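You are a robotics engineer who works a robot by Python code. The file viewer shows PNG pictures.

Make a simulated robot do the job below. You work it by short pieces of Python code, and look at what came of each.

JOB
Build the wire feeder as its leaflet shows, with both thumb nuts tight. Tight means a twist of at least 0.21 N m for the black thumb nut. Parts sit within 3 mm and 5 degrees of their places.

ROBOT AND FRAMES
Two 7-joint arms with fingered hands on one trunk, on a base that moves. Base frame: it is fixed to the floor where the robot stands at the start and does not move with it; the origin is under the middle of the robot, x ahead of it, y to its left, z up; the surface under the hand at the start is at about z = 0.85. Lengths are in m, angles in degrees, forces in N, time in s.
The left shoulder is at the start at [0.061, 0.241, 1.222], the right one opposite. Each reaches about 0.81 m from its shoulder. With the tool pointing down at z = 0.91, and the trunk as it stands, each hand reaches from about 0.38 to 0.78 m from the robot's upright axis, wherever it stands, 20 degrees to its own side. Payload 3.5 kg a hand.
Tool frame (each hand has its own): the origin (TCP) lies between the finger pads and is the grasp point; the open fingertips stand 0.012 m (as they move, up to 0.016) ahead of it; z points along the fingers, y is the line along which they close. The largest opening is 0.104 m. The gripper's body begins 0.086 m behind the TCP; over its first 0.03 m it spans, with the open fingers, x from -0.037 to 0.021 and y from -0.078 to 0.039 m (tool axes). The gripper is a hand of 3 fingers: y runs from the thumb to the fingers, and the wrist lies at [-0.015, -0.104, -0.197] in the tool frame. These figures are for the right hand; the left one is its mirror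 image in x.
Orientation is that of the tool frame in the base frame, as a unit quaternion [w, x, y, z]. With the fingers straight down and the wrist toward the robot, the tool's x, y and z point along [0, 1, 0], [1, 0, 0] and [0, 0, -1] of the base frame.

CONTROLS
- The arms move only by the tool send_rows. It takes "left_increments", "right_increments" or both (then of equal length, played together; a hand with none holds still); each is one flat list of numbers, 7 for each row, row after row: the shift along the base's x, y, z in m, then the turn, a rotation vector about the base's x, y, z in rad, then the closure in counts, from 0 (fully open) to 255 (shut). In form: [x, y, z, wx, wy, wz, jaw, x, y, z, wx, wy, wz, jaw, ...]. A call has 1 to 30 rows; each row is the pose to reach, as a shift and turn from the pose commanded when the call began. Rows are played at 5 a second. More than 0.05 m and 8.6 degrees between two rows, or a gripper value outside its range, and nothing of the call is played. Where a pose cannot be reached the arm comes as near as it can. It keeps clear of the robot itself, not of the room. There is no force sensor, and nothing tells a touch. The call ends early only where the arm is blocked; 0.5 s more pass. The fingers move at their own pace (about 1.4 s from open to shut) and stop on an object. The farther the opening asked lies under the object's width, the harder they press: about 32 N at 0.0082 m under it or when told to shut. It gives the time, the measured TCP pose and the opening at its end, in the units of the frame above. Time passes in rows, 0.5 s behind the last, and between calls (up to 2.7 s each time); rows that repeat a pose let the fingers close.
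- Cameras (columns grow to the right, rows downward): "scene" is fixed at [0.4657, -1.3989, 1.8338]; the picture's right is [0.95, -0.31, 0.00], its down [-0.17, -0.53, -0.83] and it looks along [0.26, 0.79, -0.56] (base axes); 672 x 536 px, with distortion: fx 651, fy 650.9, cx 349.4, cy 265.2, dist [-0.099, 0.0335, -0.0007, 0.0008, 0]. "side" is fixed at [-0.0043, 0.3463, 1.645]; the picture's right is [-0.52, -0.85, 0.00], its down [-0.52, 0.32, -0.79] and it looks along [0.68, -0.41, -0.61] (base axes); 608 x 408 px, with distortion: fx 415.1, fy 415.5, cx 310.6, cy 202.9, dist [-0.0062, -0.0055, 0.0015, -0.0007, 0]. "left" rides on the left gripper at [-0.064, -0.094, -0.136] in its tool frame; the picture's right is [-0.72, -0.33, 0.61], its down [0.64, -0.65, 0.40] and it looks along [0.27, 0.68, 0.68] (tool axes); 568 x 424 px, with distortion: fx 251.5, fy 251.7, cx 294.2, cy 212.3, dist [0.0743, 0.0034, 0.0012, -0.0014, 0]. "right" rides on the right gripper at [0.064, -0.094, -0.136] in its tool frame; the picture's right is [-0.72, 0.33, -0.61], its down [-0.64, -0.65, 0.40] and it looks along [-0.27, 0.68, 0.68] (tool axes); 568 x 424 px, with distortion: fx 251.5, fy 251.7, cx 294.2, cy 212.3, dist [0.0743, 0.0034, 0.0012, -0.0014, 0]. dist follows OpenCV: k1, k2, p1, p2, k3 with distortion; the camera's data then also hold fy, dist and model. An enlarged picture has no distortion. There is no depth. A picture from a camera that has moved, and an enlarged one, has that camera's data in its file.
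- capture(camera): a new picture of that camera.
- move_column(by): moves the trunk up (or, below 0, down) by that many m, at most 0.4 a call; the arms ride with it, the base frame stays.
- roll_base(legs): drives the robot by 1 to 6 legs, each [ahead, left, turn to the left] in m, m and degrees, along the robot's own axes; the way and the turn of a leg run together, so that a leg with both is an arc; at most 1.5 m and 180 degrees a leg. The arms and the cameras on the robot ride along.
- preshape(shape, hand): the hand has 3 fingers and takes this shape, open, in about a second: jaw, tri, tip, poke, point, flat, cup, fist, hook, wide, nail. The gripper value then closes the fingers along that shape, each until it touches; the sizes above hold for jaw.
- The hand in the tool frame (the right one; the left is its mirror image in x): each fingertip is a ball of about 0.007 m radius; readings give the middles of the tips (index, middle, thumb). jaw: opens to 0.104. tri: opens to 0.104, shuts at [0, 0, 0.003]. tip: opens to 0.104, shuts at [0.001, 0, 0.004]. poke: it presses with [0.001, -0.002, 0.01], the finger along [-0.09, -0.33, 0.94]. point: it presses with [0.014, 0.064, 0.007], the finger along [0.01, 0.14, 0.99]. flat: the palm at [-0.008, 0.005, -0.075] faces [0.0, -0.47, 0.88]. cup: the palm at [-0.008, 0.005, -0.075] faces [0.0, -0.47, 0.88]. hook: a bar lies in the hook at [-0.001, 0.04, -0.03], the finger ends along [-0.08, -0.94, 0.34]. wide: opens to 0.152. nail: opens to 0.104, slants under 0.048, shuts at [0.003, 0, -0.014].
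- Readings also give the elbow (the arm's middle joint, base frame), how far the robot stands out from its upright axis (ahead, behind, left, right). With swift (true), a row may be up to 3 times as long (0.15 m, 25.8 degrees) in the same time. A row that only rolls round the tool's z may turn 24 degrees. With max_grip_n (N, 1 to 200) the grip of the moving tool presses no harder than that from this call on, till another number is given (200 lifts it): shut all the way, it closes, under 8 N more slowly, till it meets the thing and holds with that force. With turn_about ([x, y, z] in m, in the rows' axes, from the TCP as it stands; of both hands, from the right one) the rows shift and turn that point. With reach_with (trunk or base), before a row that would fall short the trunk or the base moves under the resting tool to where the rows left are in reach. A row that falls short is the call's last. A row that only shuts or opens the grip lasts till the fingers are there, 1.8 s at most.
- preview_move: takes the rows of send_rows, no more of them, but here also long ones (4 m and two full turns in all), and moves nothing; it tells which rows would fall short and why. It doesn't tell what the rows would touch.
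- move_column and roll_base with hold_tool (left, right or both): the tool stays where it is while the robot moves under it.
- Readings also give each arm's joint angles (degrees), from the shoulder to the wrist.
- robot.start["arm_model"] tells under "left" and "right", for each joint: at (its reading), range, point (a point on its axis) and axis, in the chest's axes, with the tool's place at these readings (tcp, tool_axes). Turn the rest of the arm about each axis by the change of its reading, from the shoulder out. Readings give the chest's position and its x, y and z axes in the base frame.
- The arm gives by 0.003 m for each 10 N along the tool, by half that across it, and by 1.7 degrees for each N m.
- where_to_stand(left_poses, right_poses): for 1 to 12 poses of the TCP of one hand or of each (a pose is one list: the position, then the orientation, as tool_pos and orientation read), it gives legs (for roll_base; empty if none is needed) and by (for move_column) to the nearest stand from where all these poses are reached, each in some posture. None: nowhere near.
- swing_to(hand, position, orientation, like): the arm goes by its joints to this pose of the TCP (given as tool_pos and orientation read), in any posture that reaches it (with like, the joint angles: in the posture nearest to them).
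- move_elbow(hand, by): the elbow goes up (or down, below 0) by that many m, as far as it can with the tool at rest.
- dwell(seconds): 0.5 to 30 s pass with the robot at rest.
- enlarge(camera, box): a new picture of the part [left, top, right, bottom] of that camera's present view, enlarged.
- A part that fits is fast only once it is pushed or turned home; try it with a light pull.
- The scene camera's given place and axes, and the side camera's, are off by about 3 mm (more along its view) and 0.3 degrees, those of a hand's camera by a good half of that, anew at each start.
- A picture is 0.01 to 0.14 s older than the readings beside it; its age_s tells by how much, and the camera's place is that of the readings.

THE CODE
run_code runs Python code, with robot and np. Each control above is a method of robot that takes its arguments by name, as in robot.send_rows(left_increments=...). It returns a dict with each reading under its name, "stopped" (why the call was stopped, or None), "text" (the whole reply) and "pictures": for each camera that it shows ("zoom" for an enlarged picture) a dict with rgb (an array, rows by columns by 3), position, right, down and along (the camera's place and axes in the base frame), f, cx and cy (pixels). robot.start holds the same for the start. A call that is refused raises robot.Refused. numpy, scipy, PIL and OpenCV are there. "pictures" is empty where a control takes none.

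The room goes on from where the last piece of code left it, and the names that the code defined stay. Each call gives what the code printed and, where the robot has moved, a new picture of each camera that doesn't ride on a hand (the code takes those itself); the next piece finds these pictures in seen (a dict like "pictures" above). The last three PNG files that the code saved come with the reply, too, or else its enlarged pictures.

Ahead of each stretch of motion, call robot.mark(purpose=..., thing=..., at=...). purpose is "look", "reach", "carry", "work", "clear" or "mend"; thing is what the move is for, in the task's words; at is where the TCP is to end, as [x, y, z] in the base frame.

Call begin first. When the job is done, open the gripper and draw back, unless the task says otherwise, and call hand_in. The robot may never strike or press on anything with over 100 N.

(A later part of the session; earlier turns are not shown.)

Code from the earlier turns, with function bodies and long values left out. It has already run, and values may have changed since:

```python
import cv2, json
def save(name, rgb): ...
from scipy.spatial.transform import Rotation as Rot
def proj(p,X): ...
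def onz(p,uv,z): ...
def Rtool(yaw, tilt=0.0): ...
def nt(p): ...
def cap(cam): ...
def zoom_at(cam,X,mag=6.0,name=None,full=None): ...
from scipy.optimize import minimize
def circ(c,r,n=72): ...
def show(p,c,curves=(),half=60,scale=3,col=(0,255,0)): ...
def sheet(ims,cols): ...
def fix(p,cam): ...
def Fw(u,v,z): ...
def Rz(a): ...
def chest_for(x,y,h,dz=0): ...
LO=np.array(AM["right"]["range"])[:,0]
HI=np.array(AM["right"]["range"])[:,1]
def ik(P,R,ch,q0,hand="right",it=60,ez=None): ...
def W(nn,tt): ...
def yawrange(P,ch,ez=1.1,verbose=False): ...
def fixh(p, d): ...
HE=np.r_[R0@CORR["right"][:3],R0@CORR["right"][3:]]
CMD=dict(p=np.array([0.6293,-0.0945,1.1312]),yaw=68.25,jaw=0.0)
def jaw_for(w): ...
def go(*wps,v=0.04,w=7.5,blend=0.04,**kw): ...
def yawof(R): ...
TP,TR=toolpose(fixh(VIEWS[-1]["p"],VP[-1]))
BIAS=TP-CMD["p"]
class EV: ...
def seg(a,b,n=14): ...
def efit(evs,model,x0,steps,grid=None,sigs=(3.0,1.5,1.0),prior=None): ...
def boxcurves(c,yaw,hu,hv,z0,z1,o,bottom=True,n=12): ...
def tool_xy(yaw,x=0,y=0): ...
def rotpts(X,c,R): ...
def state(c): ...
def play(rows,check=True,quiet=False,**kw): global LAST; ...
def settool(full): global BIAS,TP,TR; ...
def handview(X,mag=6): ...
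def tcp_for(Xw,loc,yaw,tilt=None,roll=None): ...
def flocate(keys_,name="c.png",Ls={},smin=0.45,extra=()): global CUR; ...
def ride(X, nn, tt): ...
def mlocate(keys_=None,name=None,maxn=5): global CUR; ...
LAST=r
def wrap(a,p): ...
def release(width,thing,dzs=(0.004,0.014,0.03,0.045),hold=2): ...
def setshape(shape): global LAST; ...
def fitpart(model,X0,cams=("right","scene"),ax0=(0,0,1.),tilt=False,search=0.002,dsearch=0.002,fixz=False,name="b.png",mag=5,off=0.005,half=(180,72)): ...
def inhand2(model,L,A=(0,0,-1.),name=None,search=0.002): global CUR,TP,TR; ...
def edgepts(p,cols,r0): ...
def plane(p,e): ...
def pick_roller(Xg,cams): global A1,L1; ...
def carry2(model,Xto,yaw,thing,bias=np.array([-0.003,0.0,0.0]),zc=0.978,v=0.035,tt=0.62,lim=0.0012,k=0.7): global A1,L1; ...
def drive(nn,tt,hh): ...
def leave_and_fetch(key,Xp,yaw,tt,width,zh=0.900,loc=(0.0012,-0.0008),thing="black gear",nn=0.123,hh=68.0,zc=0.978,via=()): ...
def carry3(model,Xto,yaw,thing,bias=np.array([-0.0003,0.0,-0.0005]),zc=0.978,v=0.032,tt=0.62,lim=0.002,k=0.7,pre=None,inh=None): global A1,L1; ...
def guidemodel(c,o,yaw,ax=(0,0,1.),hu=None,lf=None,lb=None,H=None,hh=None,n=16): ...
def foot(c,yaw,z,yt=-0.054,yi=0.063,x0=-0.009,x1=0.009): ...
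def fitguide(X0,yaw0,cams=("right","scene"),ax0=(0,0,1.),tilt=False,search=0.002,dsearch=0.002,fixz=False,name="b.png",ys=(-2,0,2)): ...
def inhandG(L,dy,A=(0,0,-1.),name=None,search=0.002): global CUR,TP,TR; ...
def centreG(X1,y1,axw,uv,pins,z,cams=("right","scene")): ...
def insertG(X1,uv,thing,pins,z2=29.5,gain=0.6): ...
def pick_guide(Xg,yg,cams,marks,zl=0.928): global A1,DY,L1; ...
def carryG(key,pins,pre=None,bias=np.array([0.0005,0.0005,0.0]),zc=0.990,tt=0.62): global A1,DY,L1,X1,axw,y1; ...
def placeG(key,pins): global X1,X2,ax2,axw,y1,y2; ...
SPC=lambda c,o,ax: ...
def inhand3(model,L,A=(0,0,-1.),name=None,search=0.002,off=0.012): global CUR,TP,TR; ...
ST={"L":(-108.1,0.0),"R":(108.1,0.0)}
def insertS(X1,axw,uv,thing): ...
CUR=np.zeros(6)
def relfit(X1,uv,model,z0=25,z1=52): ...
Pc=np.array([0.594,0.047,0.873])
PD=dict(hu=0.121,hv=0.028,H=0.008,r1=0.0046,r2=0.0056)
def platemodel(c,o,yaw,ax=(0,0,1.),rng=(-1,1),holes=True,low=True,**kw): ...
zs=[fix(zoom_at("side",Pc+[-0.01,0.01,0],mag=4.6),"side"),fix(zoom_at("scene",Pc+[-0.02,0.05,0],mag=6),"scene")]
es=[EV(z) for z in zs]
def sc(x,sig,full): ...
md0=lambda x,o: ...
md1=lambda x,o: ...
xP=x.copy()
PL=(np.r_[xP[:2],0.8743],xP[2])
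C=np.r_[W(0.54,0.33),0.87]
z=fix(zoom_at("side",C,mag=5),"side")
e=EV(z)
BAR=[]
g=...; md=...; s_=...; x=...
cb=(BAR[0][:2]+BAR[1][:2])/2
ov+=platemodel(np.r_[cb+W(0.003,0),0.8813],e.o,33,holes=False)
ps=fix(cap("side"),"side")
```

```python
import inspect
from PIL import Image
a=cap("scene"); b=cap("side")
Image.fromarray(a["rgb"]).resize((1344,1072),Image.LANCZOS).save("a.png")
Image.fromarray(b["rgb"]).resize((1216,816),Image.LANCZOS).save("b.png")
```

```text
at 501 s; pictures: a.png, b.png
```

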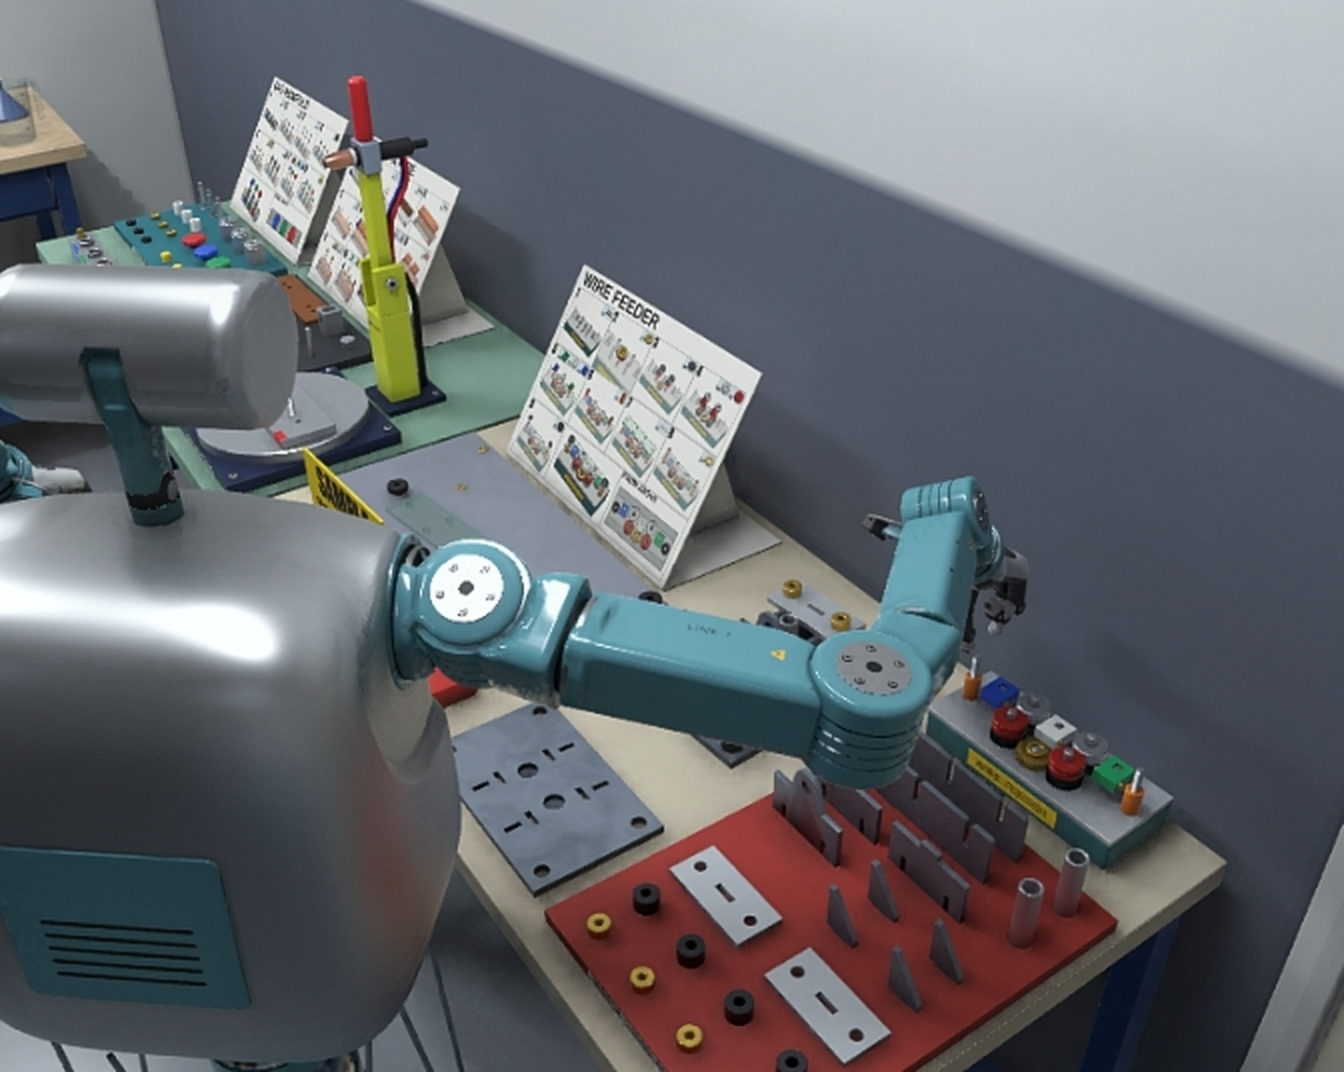

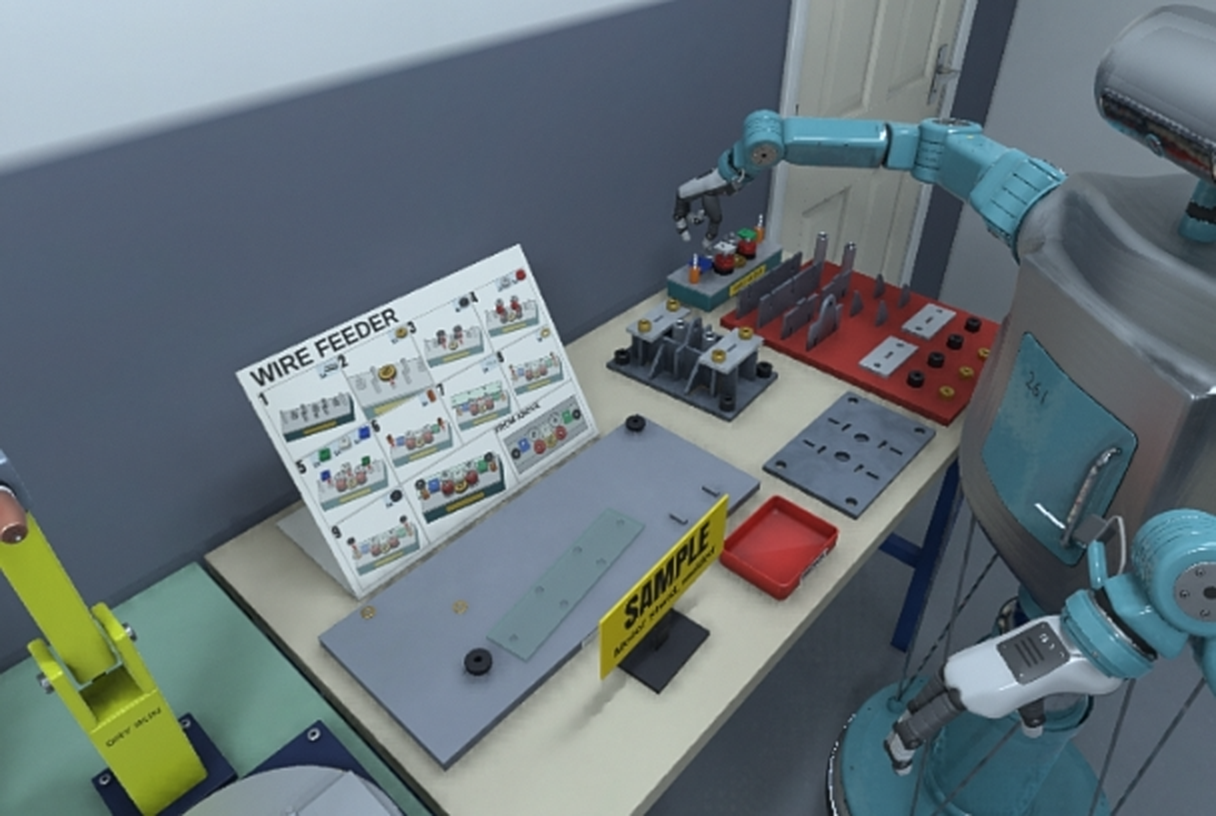

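```python
CMD["p"]=TP.copy()
for tt in (0.44,0.47,0.49,0.52):
    ch=chest_for(*W(0.123,tt),68.3) if len(inspect.signature(chest_for).parameters)>=3 else None
    print(tt, ch[0] if ch else None)
print(LAST["text"])
```

```text
0.44 [ 0.2621 -0.3457  1.2241]
0.47 [ 0.2709 -0.3744  1.2241]
0.49 [ 0.2768 -0.3935  1.2241]
0.52 [ 0.2856 -0.4222  1.2241]
t: 500.9
left_tool_pos: [0.1658, -0.0855, 1.0231]
left_orientation: [0.0, 0.186, 0.983, 0.0]
left_width: 0.1039
left_shape: jaw
left_fingertips: [[-0.0057, 0.0579, 0.0039], [0.0109, 0.0594, 0.0034], [0.0005, -0.0591, 0.0025]]
left_joint angles: [22.4, 48.4, 1.6, 144.0, 47.8, -107.4, 38.5]
left_elbow: [-0.0796, -0.2537, 1.0356]
right_tool_pos: [1.0794, -0.4726, 0.9808]
right_orientation: [0.002, 0.565, 0.825, -0.003]
right_width: 0.0294
right_shape: tip
right_fingertips: [[0.0, 0.0209, 0.004], [-0.0086, -0.0041, -0.0466], [-0.0003, -0.0217, 0.003]]
right_joint angles: [126.3, 106.5, -117.7, 91.8, 58.8, -61.6, 40.3]
right_elbow: [0.8079, -0.7382, 1.1754]
right joints allow a turn about the tool's z of: [120.0, -80.0]
trunk travel left (down, up): [-0.312, 0.442]
robot x, y, heading: [0.3008, -0.5545, 69.1]
stands out: [0.465, 0.24, 0.543, 0.739]
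chest position: [0.3159, -0.5171, 1.22]
chest axes: [[0.3614, 0.9251, -0.1162], [-0.9314, 0.3639, 0.0], [0.0423, 0.1082, 0.9932]]
at 501 s; pictures: none, as the robot has not moved
```

```python
q_now=LAST["right_joint angles"]
for tt in (0.44,0.47,0.49,0.52):
    ch=chest_for(*W(0.123,tt),68.3)
    print(tt,"plate",yawrange(np.r_[PL[0][:2],0.878],ch),"bars",yawrange(np.r_[cb,0.878],ch))
    for P,yw in ((np.r_[PL[0][:2],0.878],25.3),(np.r_[cb,0.878],33)):
        q,e,ps=ik(P,Rtool(yw),ch,[80,80,-80,70,50,-60,30],ez=1.12,it=200); print("   ",q.round(0),round(e,4),"elbow nt",nt(ps[3][:2]),ps[3][2].round(3))
print(LO,HI)
```

```text
0.44 plate (78, [-62, 208], array([ 65,  42, -77, 105,  35, -65,  58])) bars (64, [-16, 264], array([ 21,  68, -49, 143,  16, -77,  74]))
    [ 75.  27. -90.  96.  36. -98. 113.] 0.0 elbow nt [0.6   0.407] 1.12
    [  62.   59.  -92.  141.   22. -102.  117.] 0.0 elbow nt [0.632 0.581] 1.12
0.47 plate (79, [-41, 189], array([ 67,  37, -77,  98,  36, -64,  55])) bars (68, [-12, 268], array([ 35,  66, -61, 139,  19, -76,  73]))
    [ 76.  22. -89.  87.  36. -96. 110.] 0.0 elbow nt [0.586 0.413] 1.12
    [  67.   54.  -94.  136.   25. -103.  118.] 0.0 elbow nt [0.634 0.579] 1.12
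0.49 plate (80, [-30, 170], array([ 68,  34, -77,  93,  38, -62,  53])) bars (70, [-20, 270], array([ 42,  63, -66, 136,  21, -75,  72]))
    [ 76.  18. -88.  81.  36. -94. 108.] 0.0 elbow nt [0.575 0.417] 1.12
    [  69.   50.  -94.  133.   27. -102.  119.] 0.0 elbow nt [0.634 0.579] 1.12
0.52 plate (82, [-18, 162], array([ 69,  29, -77,  85,  40, -60,  48])) bars (73, [-27, 273], array([ 50,  59, -72, 132,  24, -73,  70]))
    [ 76.  12. -87.  71.  36. -92. 105.] 0.0 elbow nt [0.554 0.424] 1.12
    [  71.   45.  -94.  128.   30. -102.  118.] 0.0 elbow nt [0.632 0.582] 1.12
[ -66.  -23. -147.    2. -164. -115. -172.] [170. 147. 147. 144. 164. 115. 172.]
at 501 s; pictures: none, as the robot has not moved
```

```python
JL=(-0.0025,0.0)
yawP=25.3
h=np.r_[PL[0][:2],0]-tool_xy(yawP,*JL); h[2]=0.995
robot.mark(purpose="reach",thing="clear plate",at=[float(h[0]),float(h[1]),0.878])
r0=ride(h,0.123,0.49); print(nt(r0[:2])); p0=CMD["p"].copy()
go(dict(p=[p0[0]-0.004,p0[1],0.997],v=0.02),dict(p=r0,yaw=yawP+0.8,jaw=jaw_for(0.095),tilt=0.0,roll=0.0,v=0.045),blend=0.025)
drive(0.123,0.49,68.3)
```

```text
[0.584 0.253]
t 504.6 rows 16 cmd [ 0.6328 -0.0709  0.995 ] 26.1 read-cmd [-0.   4.1 -0.6] 0.56 w 0.0955 elbow [0.7125, -0.3366, 1.2644] q [107.6, 17.2, -110.4, 87.3, 66.5, -88.2, 114.2] 
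    tips [[0.0007, 0.0531, 0.0045], [-0.0097, -0.0034, -0.0471], [0.0004, -0.0557, 0.0035]]
t 506.1 base [ 0.2649 -0.4383 68.7   ] [0.125 0.497] stopped None None cmd [0.6003 0.043  0.995 ] read-cmd [-7.2 12.2 -1.8] 1.21 w 0.0955 elbow [0.6761, -0.2148, 1.2624]
at 506 s; pictures: scene, side
```

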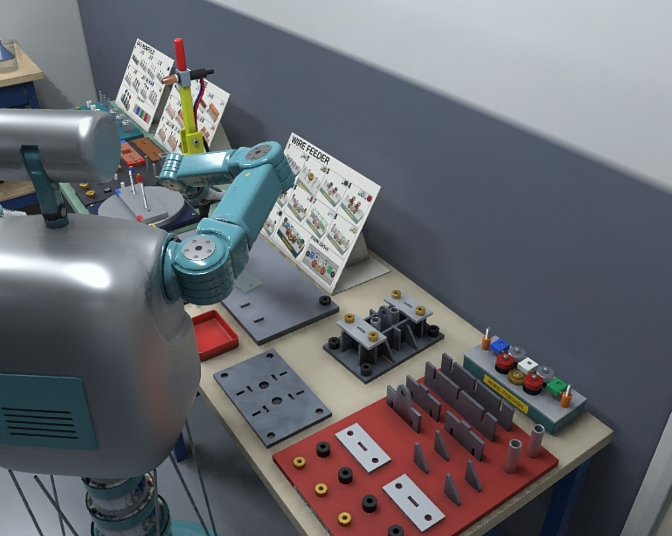

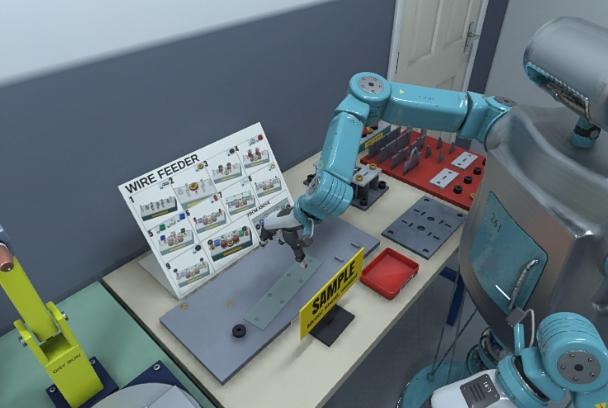

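```python
setshape("jaw")
print(CMD)
mlocate(["wash1","wash2","nut2"])
full=fixh(cap("right"),HE+CUR)
im=cv2.resize(full["rgb"],None,fx=2,fy=2,interpolation=cv2.INTER_CUBIC)
for cv in platemodel(PL[0],None,PL[1],low=False):
    uv=proj(full,cv).reshape(-1,2)*2
    cv2.polylines(im,[np.round(uv*16).astype(np.int32)],False,(255,0,0),1,cv2.LINE_AA,4)
save("a.png",im)
```

```text
507.0 jaw 0.0951 None [[0.0057, 0.0594, 0.0029], [-0.0105, 0.0523, 0.0043], [0.0015, -0.0594, 0.0021]]
{'p': array([0.5931, 0.0552, 0.9932]), 'yaw': np.float64(25.70000000000001), 'jaw': 0.0, 'tilt': 1.3877787807814457e-16, 'roll': -1.3877787807814457e-17}
[('wash1', [0.2, -0.7], 1.01), ('nut2', [0.1, -1.1], 0.59), ('wash2', [0.2, -0.6], 0.95)] res [0.06 0.23 0.06]
tool [0.5918 0.0552 0.993 ] bias [-1.27 -0.03 -0.16] turn off [-0.05 -0.62  1.06]
at 507 s; pictures: scene, side, a.png
```

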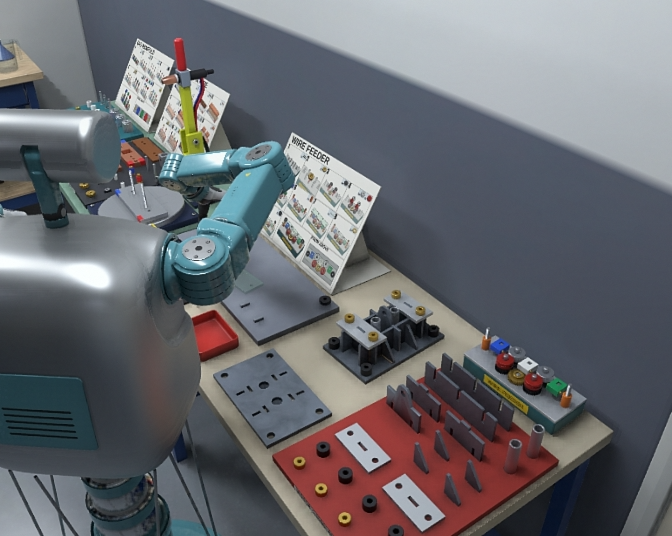

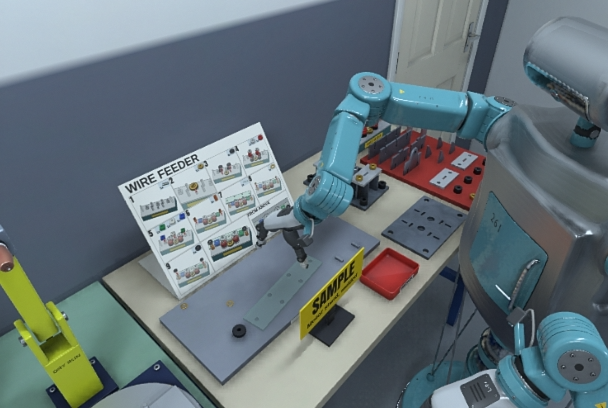

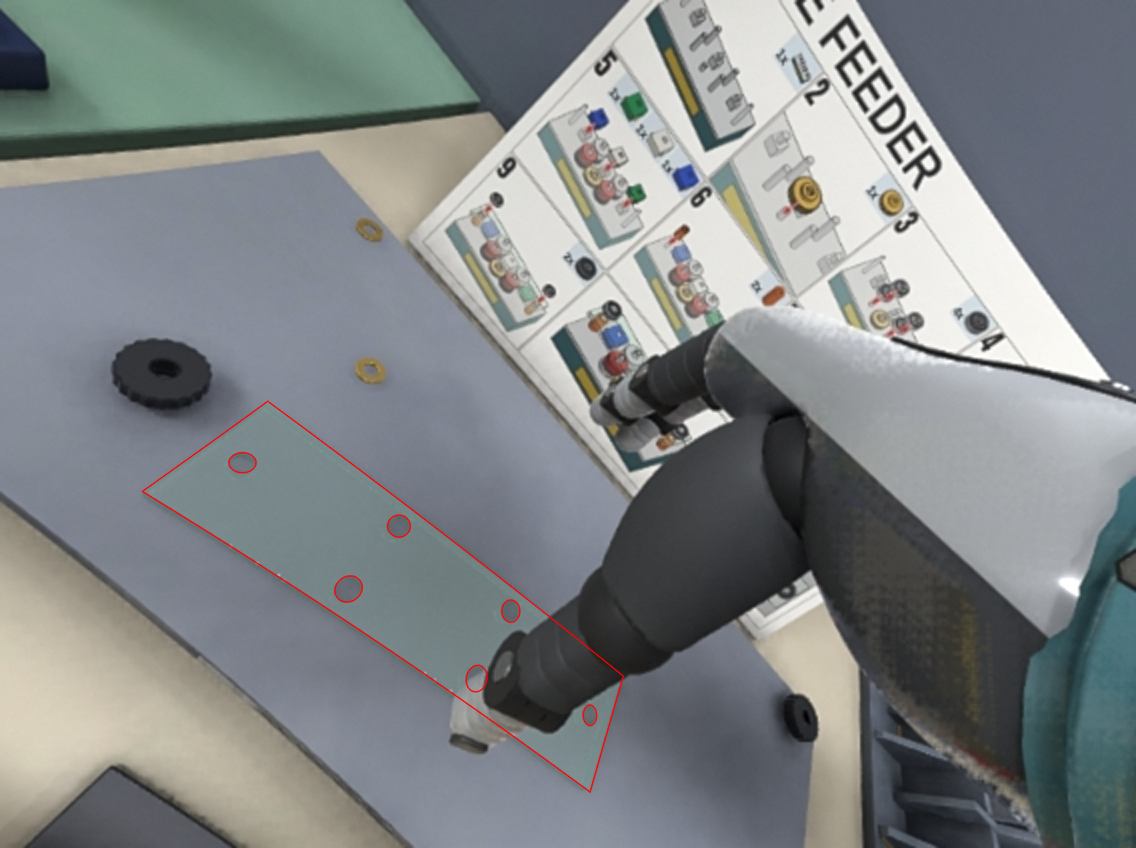

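```python
def plateviews(c,yaw,spec):
    eu=Rz(yaw)@[0,-1,0]; out=[]
    for cam,u,mag,rng in spec:
        X=np.array(c)+u*eu
        z=handview(X,mag) if cam=="right" else fix(zoom_at(cam,X,mag),cam)
        out.append((z,EV(z),rng,X))
    return out
h=np.r_[PL[0][:2],0]-tool_xy(25.3,*JL); h[2]=0.893
go(dict(p=[h[0]-BIAS[0],h[1]-BIAS[1],0.93],yaw=24.6,tilt=0.6,jaw=jaw_for(0.076),v=0.028),dict(p=h-BIAS,v=0.018),blend=0.01)
mlocate(["wash1","wash2","nut2"])
def overlay(curves,name="a.png",cam="right",s=2):
    full=fixh(cap("right"),HE+CUR) if cam=="right" else fix(cap(cam),cam)
    im=cv2.resize(full["rgb"],None,fx=s,fy=s,interpolation=cv2.INTER_CUBIC)
    for cv in curves:
        uv=(proj(full,cv).reshape(-1,2))*s
        cv2.polylines(im,[np.round(uv*16).astype(np.int32)],False,(255,0,0),1,cv2.LINE_AA,4)
    save(name,im)
overlay(platemodel(PL[0],None,PL[1],low=False))
```

```text
t 509.0 rows 6 cmd [0.5946 0.0513 0.8932] 24.6 read-cmd [ 1.3 -0.2 -0.1] 1.29 w 0.0767 elbow [0.6673, -0.2066, 1.2049] q [97.3, 15.5, -115.0, 83.2, 59.0, -81.6, 119.8] 
    tips [[0.0063, 0.0449, 0.0039], [-0.0114, 0.045, 0.0045], [0.0004, -0.0458, 0.0022]]
[('wash1', [-1.0, -1.0], 1.03), ('nut2', [-1.0, -1.2], 0.44), ('wash2', [-1.0, -1.1], 0.98)] res [0.07 0.05]
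tool [0.5943 0.0504 0.8934] bias [-0.34 -0.91  0.23] turn off [-0.2  -0.58  1.3 ]
at 509 s; pictures: scene, side, a.png
```

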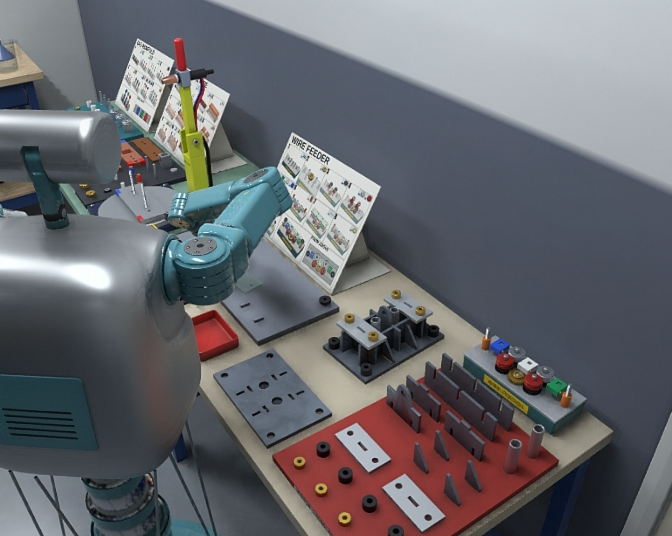

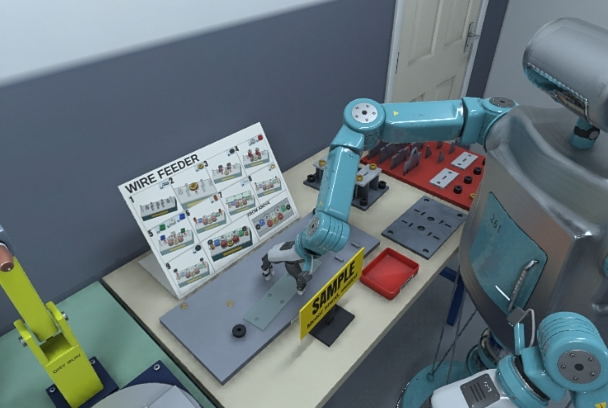

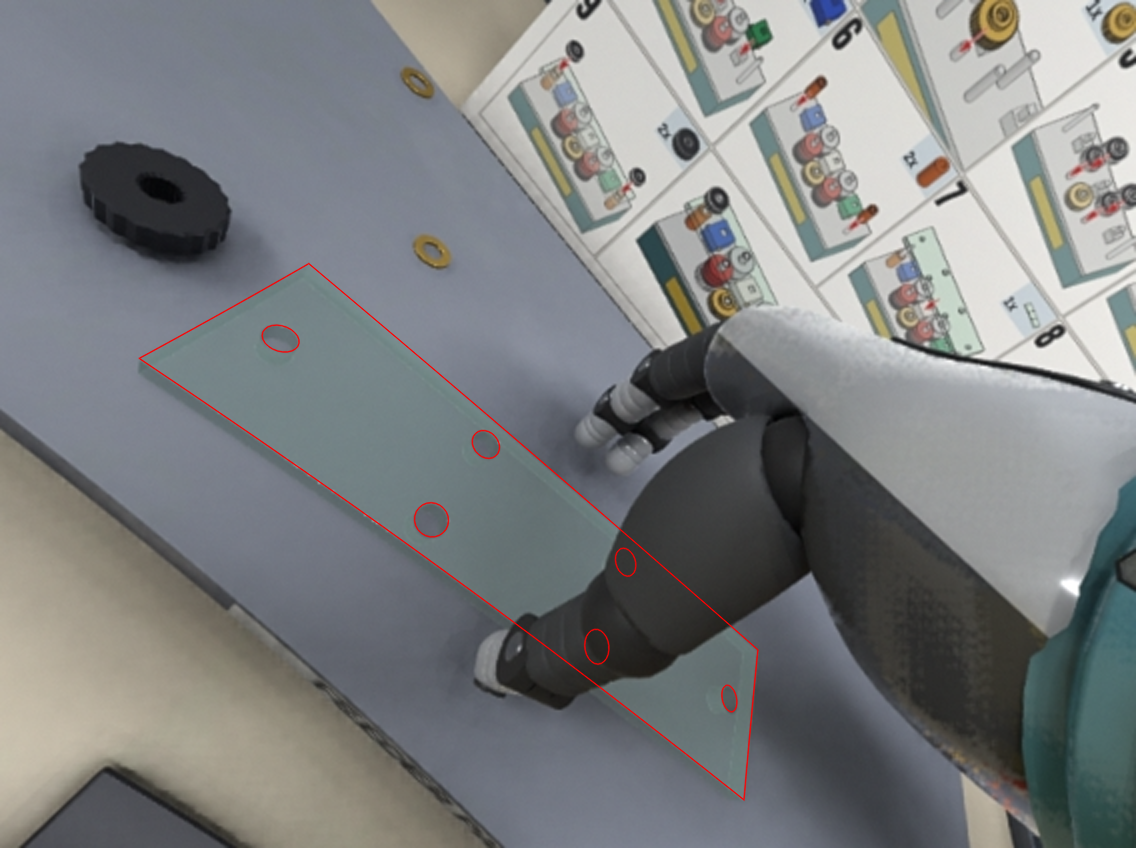

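```python
def fitplate(c0,yaw0,ax0=(0,0,1.),spec=None,free=6,name="b.png",search=0.0,zs=0.0):
    c0=np.array(c0,float); ax0=np.array(ax0,float)
    spec=spec or [("right",-0.095,3.0,(-0.13,-0.06)),("right",-0.035,3.0,(-0.06,-0.012)),("right",0.10,4.0,(0.085,0.13))]
    V=plateviews(c0,yaw0,spec)
    def pose(y):
        y=np.r_[y,np.zeros(6-len(y))]; a=np.array([ax0[0]+y[4],ax0[1]+y[5],0]); a[2]=np.sqrt(1-a@a)
        return c0+[y[0],y[1],y[3]],yaw0+y[2],a
    def f(y,sig):
        c,yw,a=pose(y); return -np.mean([e.score(platemodel(c,e.o,yw,a,rng),sig) for z,e,rng,X in V])
    y=np.zeros(free); steps=np.array([0.0005,0.0005,0.3,0.0005,0.008,0.005])[:free]
    if search:
        import itertools
        g=np.arange(-search,search+1e-6,0.001); gz=np.arange(-zs,zs+1e-6,0.001) if free>3 else [0]
        y=min([np.r_[a,b,d,z_,0,0][:free] for a in g for b in g for d in(-1,0,1) for z_ in gz],key=lambda y:f(y,5))
    for i,sig in enumerate((5,3,1.8,1.3)):
        st_=steps/(1+i*0.7)
        r=minimize(lambda d:f(y+d*st_,sig),np.zeros(free),method="Nelder-Mead",options=dict(initial_simplex=np.vstack([np.zeros(free),np.eye(free)]),xatol=0.03,fatol=1e-5,maxfev=120*free)); y=y+r.x*st_
    c,yw,a=pose(y); al=TR.T@a
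    print("plate",c,"yaw",round(yw,2),"-tool",round(wrap(yw-yawof(TR),360),2),"lean",np.degrees(a[:2]).round(2),"in tool",(TR.T@(c-TP)*1000).round(2),np.degrees(al[:2]).round(2),"scores",[round(float(e.score(platemodel(c,e.o,yw,a,rng),1.3)),2) for z,e,rng,X in V])
    if name:
        ims=[]
        for z,e,rng,X in V:
            im=z["rgb"].copy()
            for cv in platemodel(c,e.o,yw,a,rng): cv2.polylines(im,[np.round(proj(z,cv).reshape(-1,2)*16).astype(np.int32)],False,(255,0,0),1,cv2.LINE_AA,4)
            ims+=[np.vstack([z["rgb"],im])]
        save(name,sheet(ims,len(ims)))
    return c,yw,a
import time; t0=time.time()
c_,yw_,a_=fitplate(PL[0],PL[1],free=3); print(time.time()-t0)
c_,yw_,a_=fitplate(c_,yw_,free=6)
```

```text
plate [0.5942 0.0487 0.8743] yaw 25.29 -tool -0.62 lean [0. 0.] in tool [-1.3  -0.77 19.11] [-0.43 -0.16] scores [0.53, 0.53, 0.52]
7.825096130371094
plate [0.5941 0.0488 0.8743] yaw 25.26 -tool -0.64 lean [-0.02  0.05] in tool [-1.25 -0.79 19.06] [-0.37 -0.16] scores [0.53, 0.54, 0.52]
at 509 s; pictures: b.png
```

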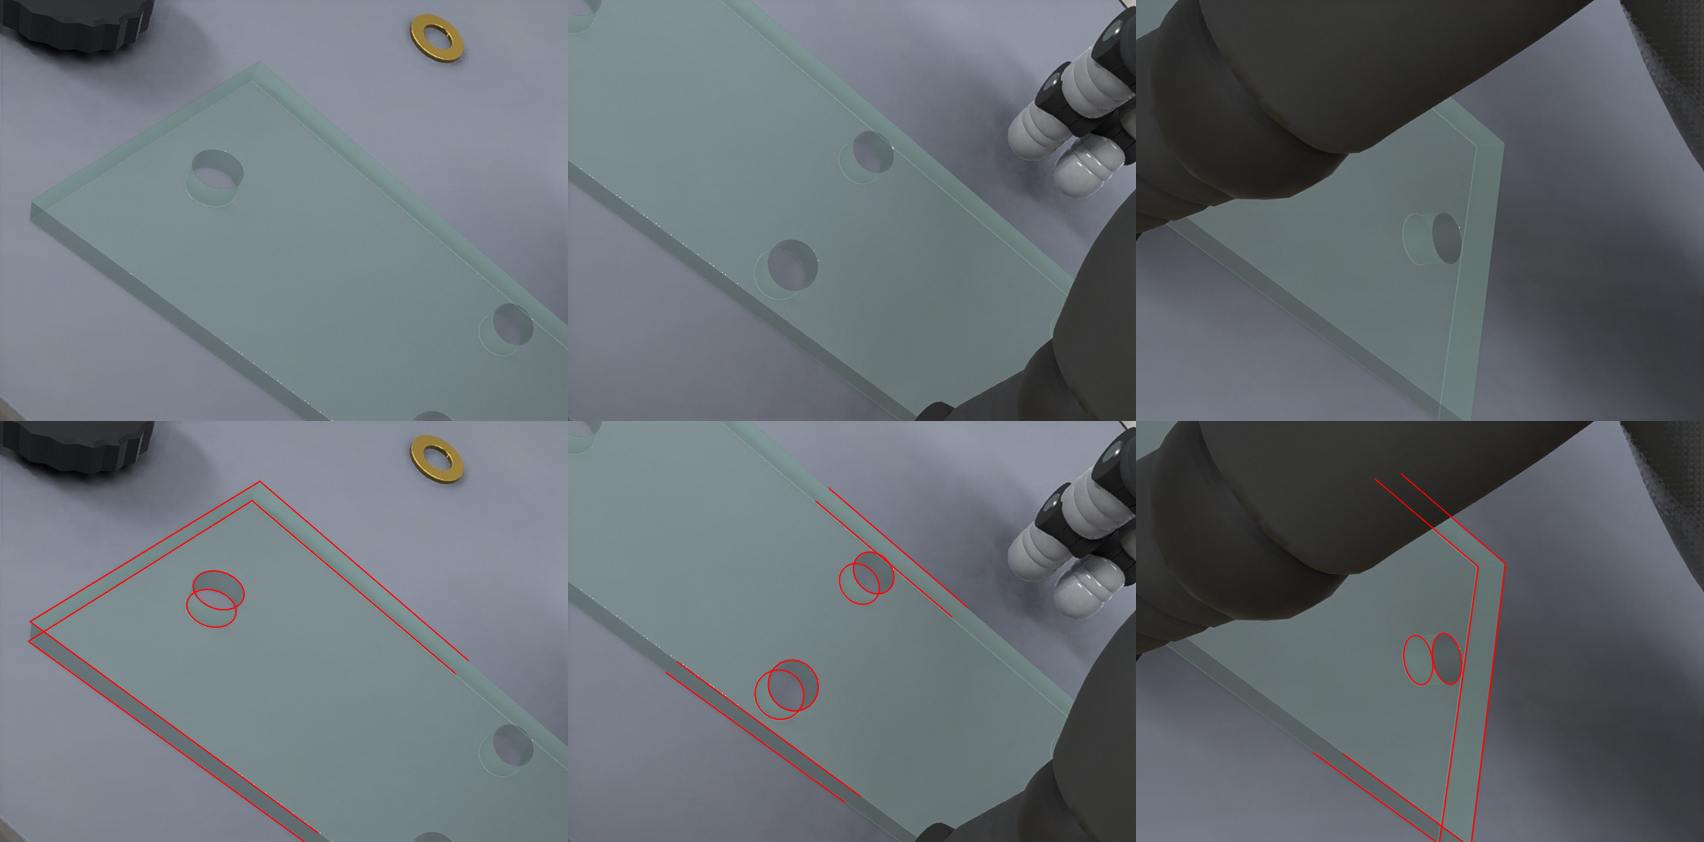

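```python
p0=CMD["p"].copy(); dz=0.8770-TP[2]
go(dict(p=p0+[0,0,dz],yaw=24.1,tilt=-0.5,jaw=jaw_for(0.068),v=0.007))
mlocate(["wash1","wash2"])
c_,yw_,a_=fitplate(c_,yw_,free=3,name=None)
def tipsW():
    T=np.array(LAST["right_fingertips"]); return TP+T@TR.T
print("tips over mat",((tipsW()[:,2]-0.8663)*1000).round(1))
z1=handview(tipsW()[2],5); z2=handview(tipsW()[:2].mean(0),5); z3=fix(zoom_at("side",c_,6),"side")
save("a.png",sheet([z1["rgb"],z2["rgb"],z3["rgb"]],3))
```

```text
t 510.3 rows 4 cmd [0.5946 0.0513 0.8768] 24.1 read-cmd [0.2 0.  2. ] 1.32 w 0.0677 elbow [0.6613, -0.2027, 1.1952] q [95.4, 14.1, -115.8, 81.6, 56.9, -81.6, 121.6] 
    tips [[0.0057, 0.0408, 0.0044], [-0.0099, 0.0406, 0.0041], [-0.0007, -0.0399, 0.0027]]
[('wash1', [0.6, -0.2], 1.01), ('wash2', [1.0, 0.8], 0.93)] res [0.13 0.12]
tool [0.5929 0.0511 0.8784] bias [-1.75 -0.16  1.66] turn off [-0.01 -0.71  1.35]
plate [0.5942 0.0486 0.8743] yaw 25.32 -tool -0.14 lean [0. 0.] in tool [-2.83 -0.01  4.1 ] [-0.31  1.14] scores [0.53, 0.54, 0.53]
tips over mat [8.5 8.9 8.6]
at 510 s; pictures: scene, side, a.png
```

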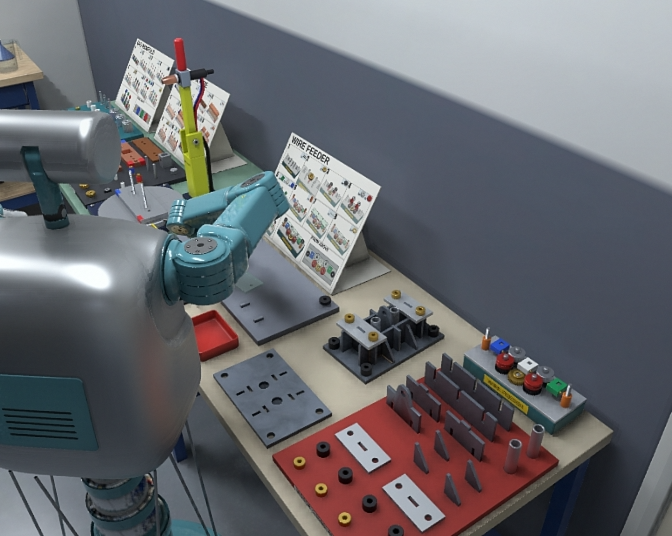

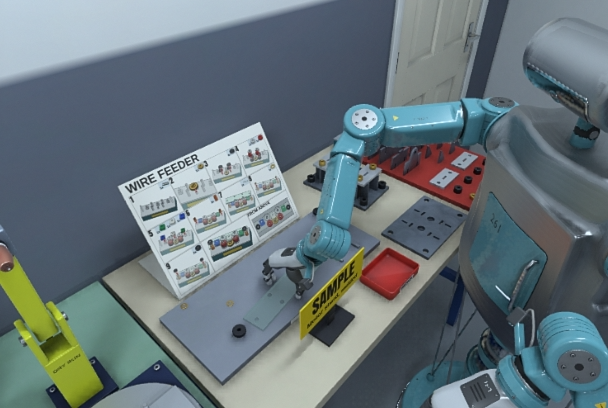

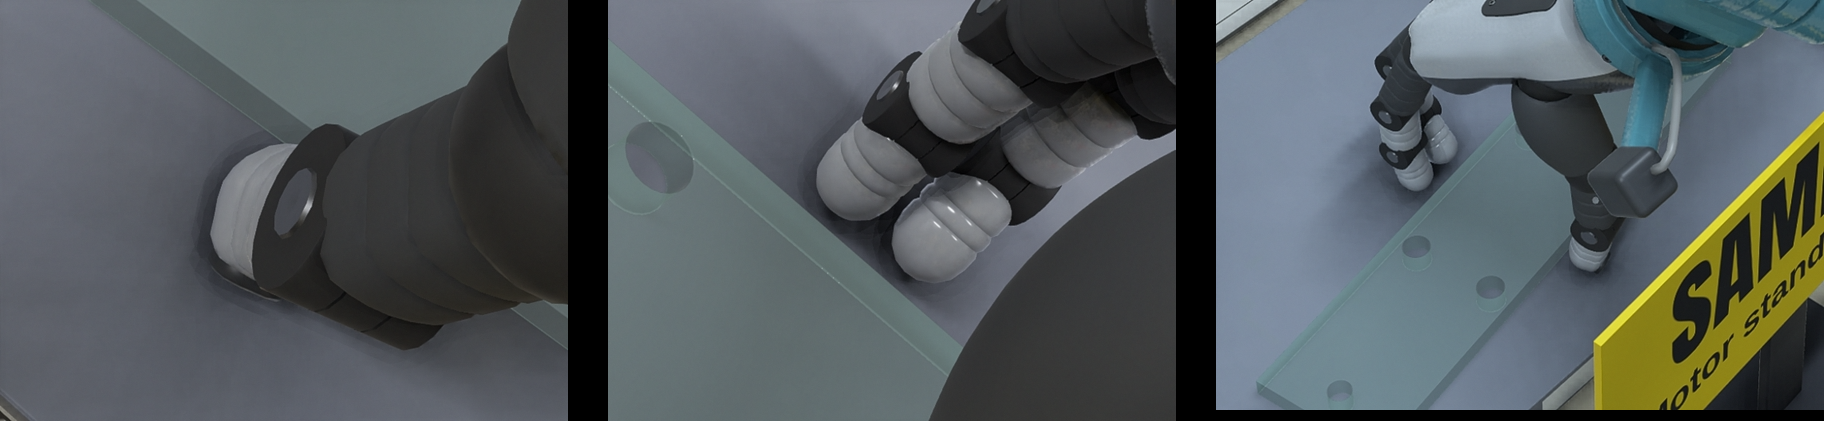

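```python
p0=CMD["p"].copy()
play([state(dict(CMD,jaw=255))]*8,check=False,max_grip_n=11)
mlocate(["wash1","wash2"])
c_,yw_,a_=fitplate(c_,yw_,free=6,name=None)
print("tips over plate top",((tipsW()[:,2]-c_[2])*1000).round(1))
def plate_inhand(name=None,search=0.0,zs=0.0):
    global PLh
    L,dy,A=PLh
    c,yw,a=fitplate(TP+TR@L,yawof(TR)+dy,TR@A,name=name,search=search,zs=zs)
    PLh=(TR.T@(c-TP),wrap(yw-yawof(TR),360),TR.T@a)
    print("   tips over plate top",((tipsW()-c)@a*1000).round(1),"w",LAST["right_width"])
    return c,yw,a
PLh=(TR.T@(c_-TP),wrap(yw_-yawof(TR),360),TR.T@a_)
```

```text
t 512.7 rows 8 cmd [0.5946 0.0513 0.8768] 24.1 read-cmd [-2.2 -1.2  1.8] 1.32 w 0.0509 elbow [0.6641, -0.2027, 1.197] q [95.3, 14.0, -115.7, 81.7, 57.0, -81.6, 121.6] 
    tips [[0.006, 0.0294, 0.0031], [-0.0107, 0.0303, 0.004], [0.0007, -0.038, 0.003]]
[('wash1', [-0.5, 0.2], 1.02), ('wash2', [-0.1, 0.6], 0.95)] res [0.08 0.08]
tool [0.5917 0.051  0.8783] bias [-2.95 -0.28  1.55] turn off [-0.05 -0.6   1.29]
plate [0.5897 0.0467 0.8744] yaw 25.35 -tool -0.04 lean [ 0.03 -0.01] in tool [-3.08 -3.7   3.91] [-0.32  1.05] scores [0.52, 0.55, 0.5]
tips over plate top [1.4 0.6 0.3]
at 513 s; pictures: scene, side, 2290_zoom.png, 2292_zoom.png, 2294_zoom.png
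```

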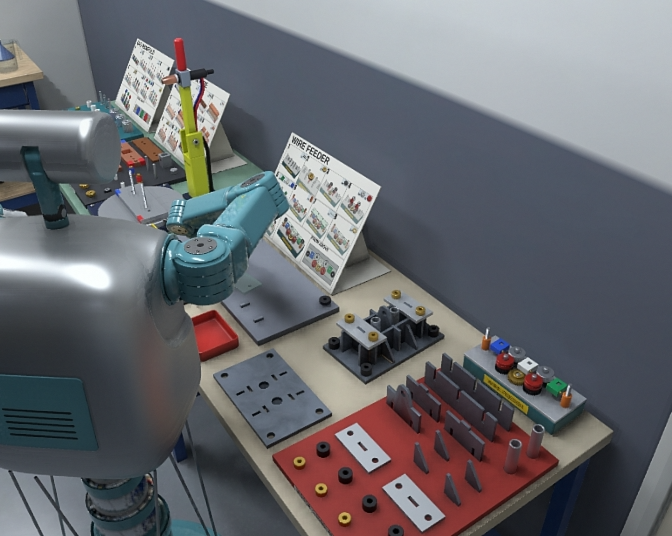

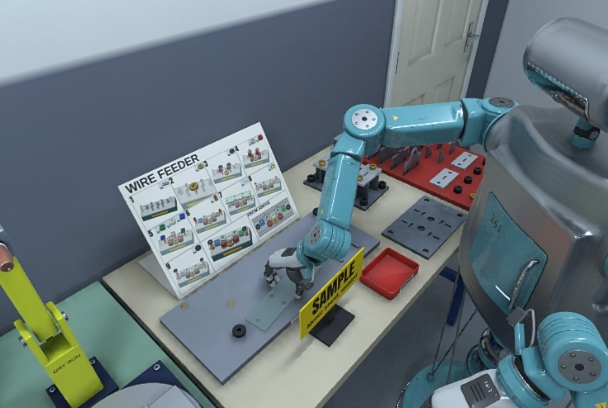

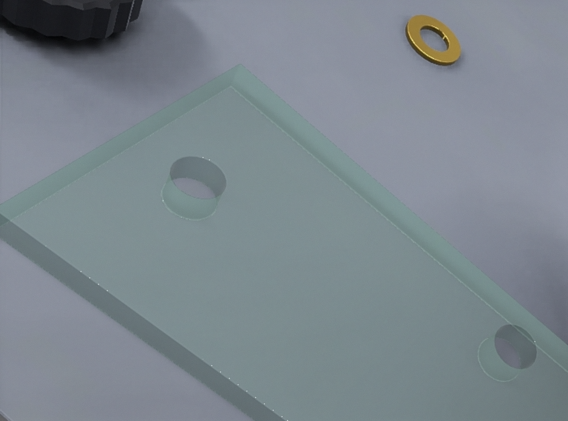

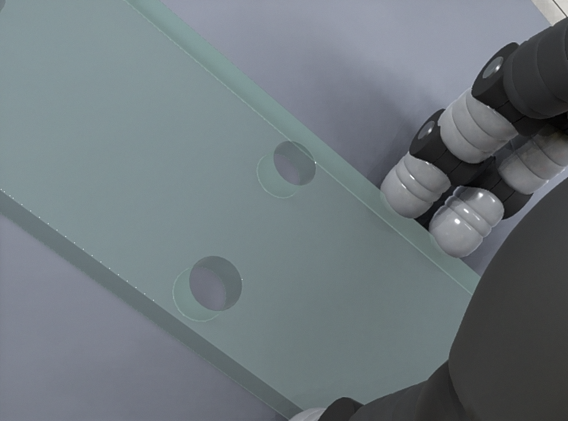

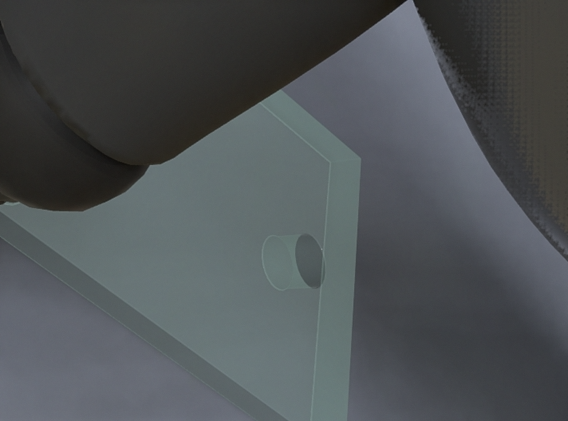

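```python
robot.mark(purpose="carry",thing="clear plate",at=[float(x) for x in np.r_[cb,0.886]])
go(dict(p=CMD["p"]+[0,0,0.014],v=0.004))
mlocate(["wash1","wash2"])
c_,yw_,a_=plate_inhand(name="b.png",search=0.001,zs=0.003)
```

```text
t 514.8 rows 5 cmd [0.5946 0.0513 0.8908] 24.1 read-cmd [-0.4 -1.5 -1.3] 1.32 w 0.0505 elbow [0.6642, -0.2053, 1.2037] q [96.7, 14.4, -116.0, 82.7, 57.9, -81.9, 121.6] 
    tips [[0.006, 0.0294, 0.0031], [-0.0107, 0.0303, 0.004], [0.0004, -0.0365, 0.0031]]
[('wash1', [1.2, 0.0], 1.02), ('wash2', [1.7, 0.6], 0.97)] res [0.03 0.04]
tool [0.5937 0.0508 0.8892] bias [-0.96 -0.54 -1.56] turn off [ 0.08 -0.69  1.35]
plate [0.592  0.0467 0.8842] yaw 25.37 -tool -0.09 lean [-0.35 -0.05] in tool [-2.93 -3.32  4.93] [-0.11  0.83] scores [0.51, 0.65, 0.59]
   tips over plate top [2.3 1.4 1.3] w 0.0505
at 515 s; pictures: scene, side, b.png
```

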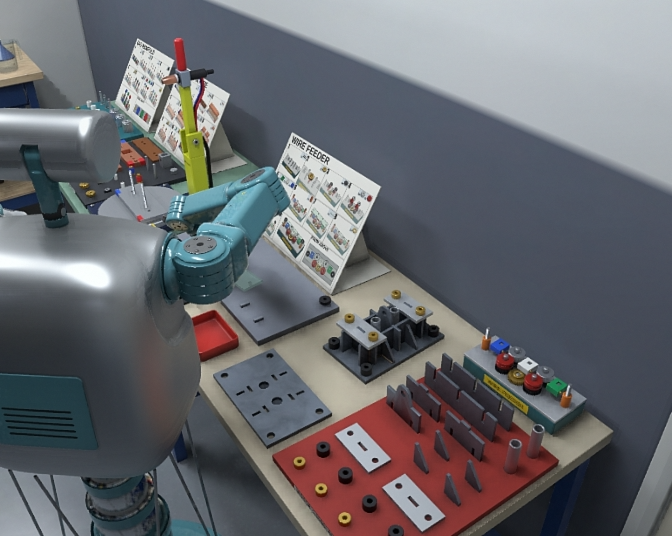

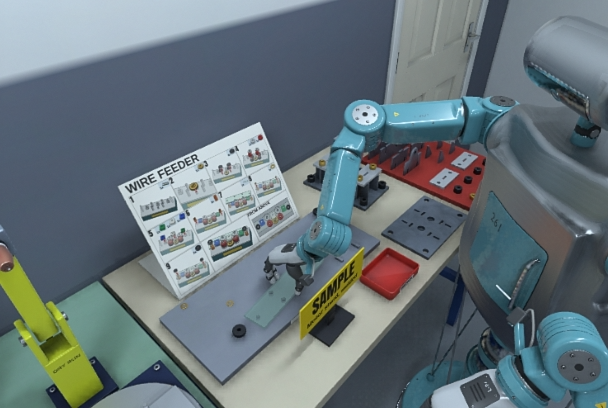

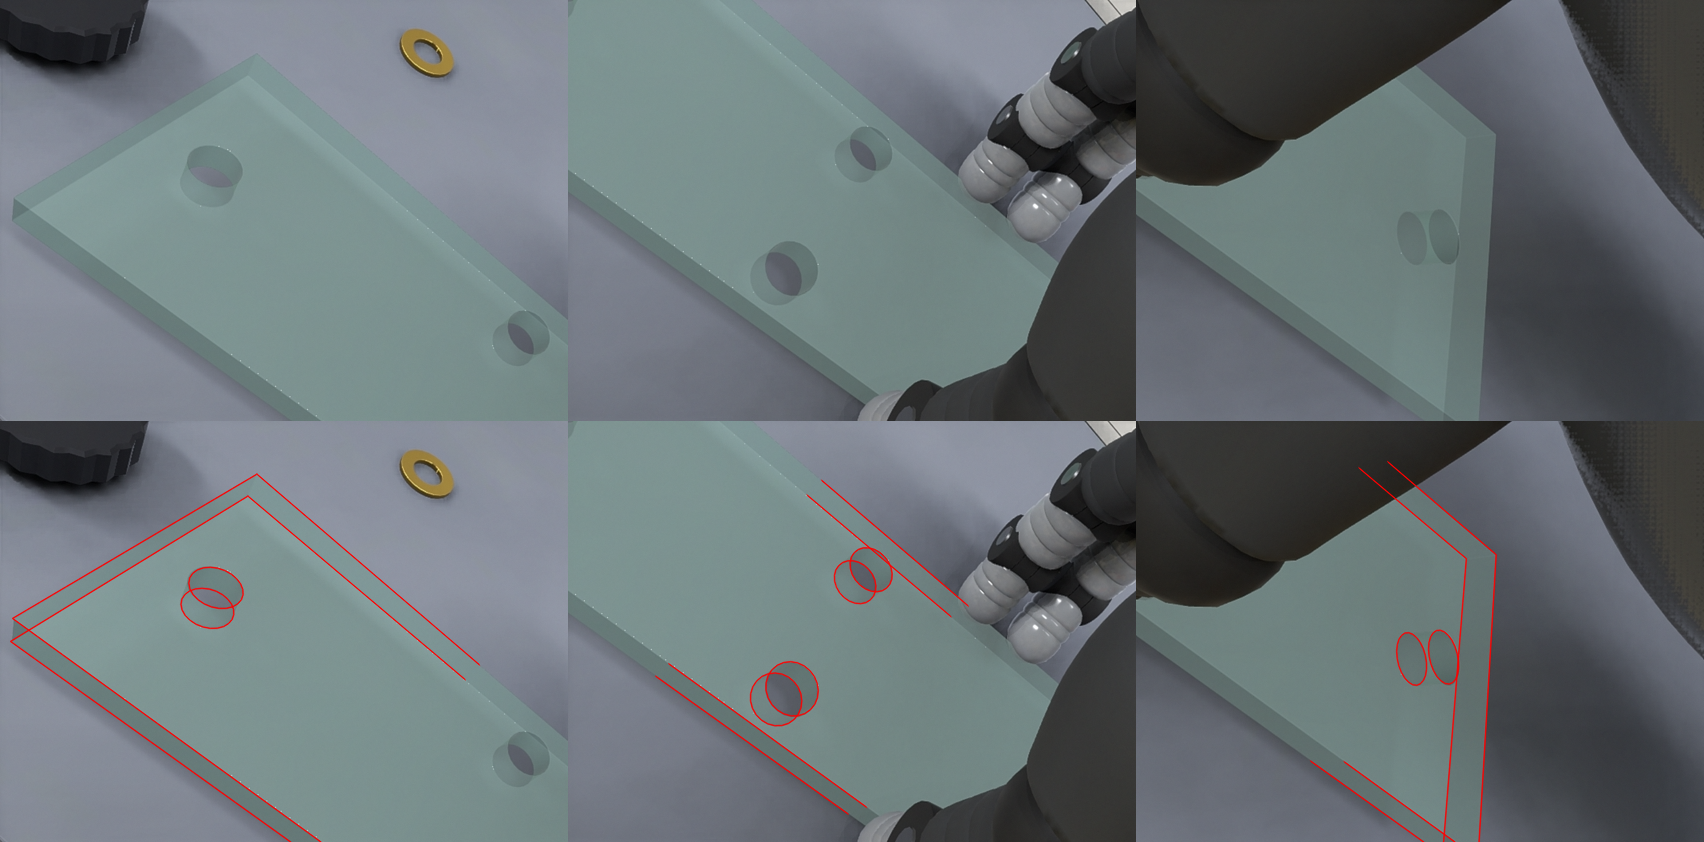

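```python
L=PLh[0]
yawB=33-1.3
def tcpP(c,yaw): return tcp_for(c,L,yaw+1.3,CMD["tilt"]-0.6,0)-BIAS
zt=0.8736+0.0077+0.0065
p1=tcpP(np.r_[W(0.581,0.16),zt],25); p2=tcpP(np.r_[W(0.578,0.305),zt],yawB-1); p3=tcpP(np.r_[cb,zt-0.002],yawB)
print(CMD["p"],p1,p2,p3)
go(dict(p=p1,yaw=25,v=0.012),dict(p=p2,yaw=yawB-1,v=0.02),dict(p=p3,yaw=yawB,v=0.012),blend=0.015)
CUR=np.zeros(6); settool(cap("right"))
c_,yw_,a_=plate_inhand(name=None,search=0.001,zs=0.003)
overlay(platemodel(c_,None,yw_,a_,low=False)+[circ(np.r_[b[:2],0.8736],0.002,10) for b in BAR])
```

```text
[0.5946 0.0513 0.8908] [0.6049 0.0221 0.8944] [ 0.6442 -0.1173  0.8944] [ 0.6228 -0.148   0.8924]
t 518.2 rows 15 cmd [ 0.6228 -0.148   0.8924] 31.7 read-cmd [-0.8 -1.4 -1.8] 0.76 w 0.0501 elbow [0.7741, -0.312, 1.2065] q [98.7, 43.7, -123.9, 134.5, 39.7, -93.3, 136.4] 
    tips [[0.006, 0.0294, 0.0031], [-0.0107, 0.0303, 0.004], [-0.0004, -0.0368, 0.0041]]
tool [ 0.6222 -0.1499  0.8909] bias [-0.64 -1.94 -1.43] turn off [-0.06 -0.5   0.8 ]
plate [ 0.6213 -0.1546  0.8855] yaw 32.71 -tool 0.2 lean [-0.29 -0.28] in tool [-3.44 -3.34  5.39] [-0.4   0.49] scores [0.55, 0.66, 0.52]
   tips over plate top [2.5 1.7 1. ] w 0.0501
at 518 s; pictures: scene, side, a.png
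```

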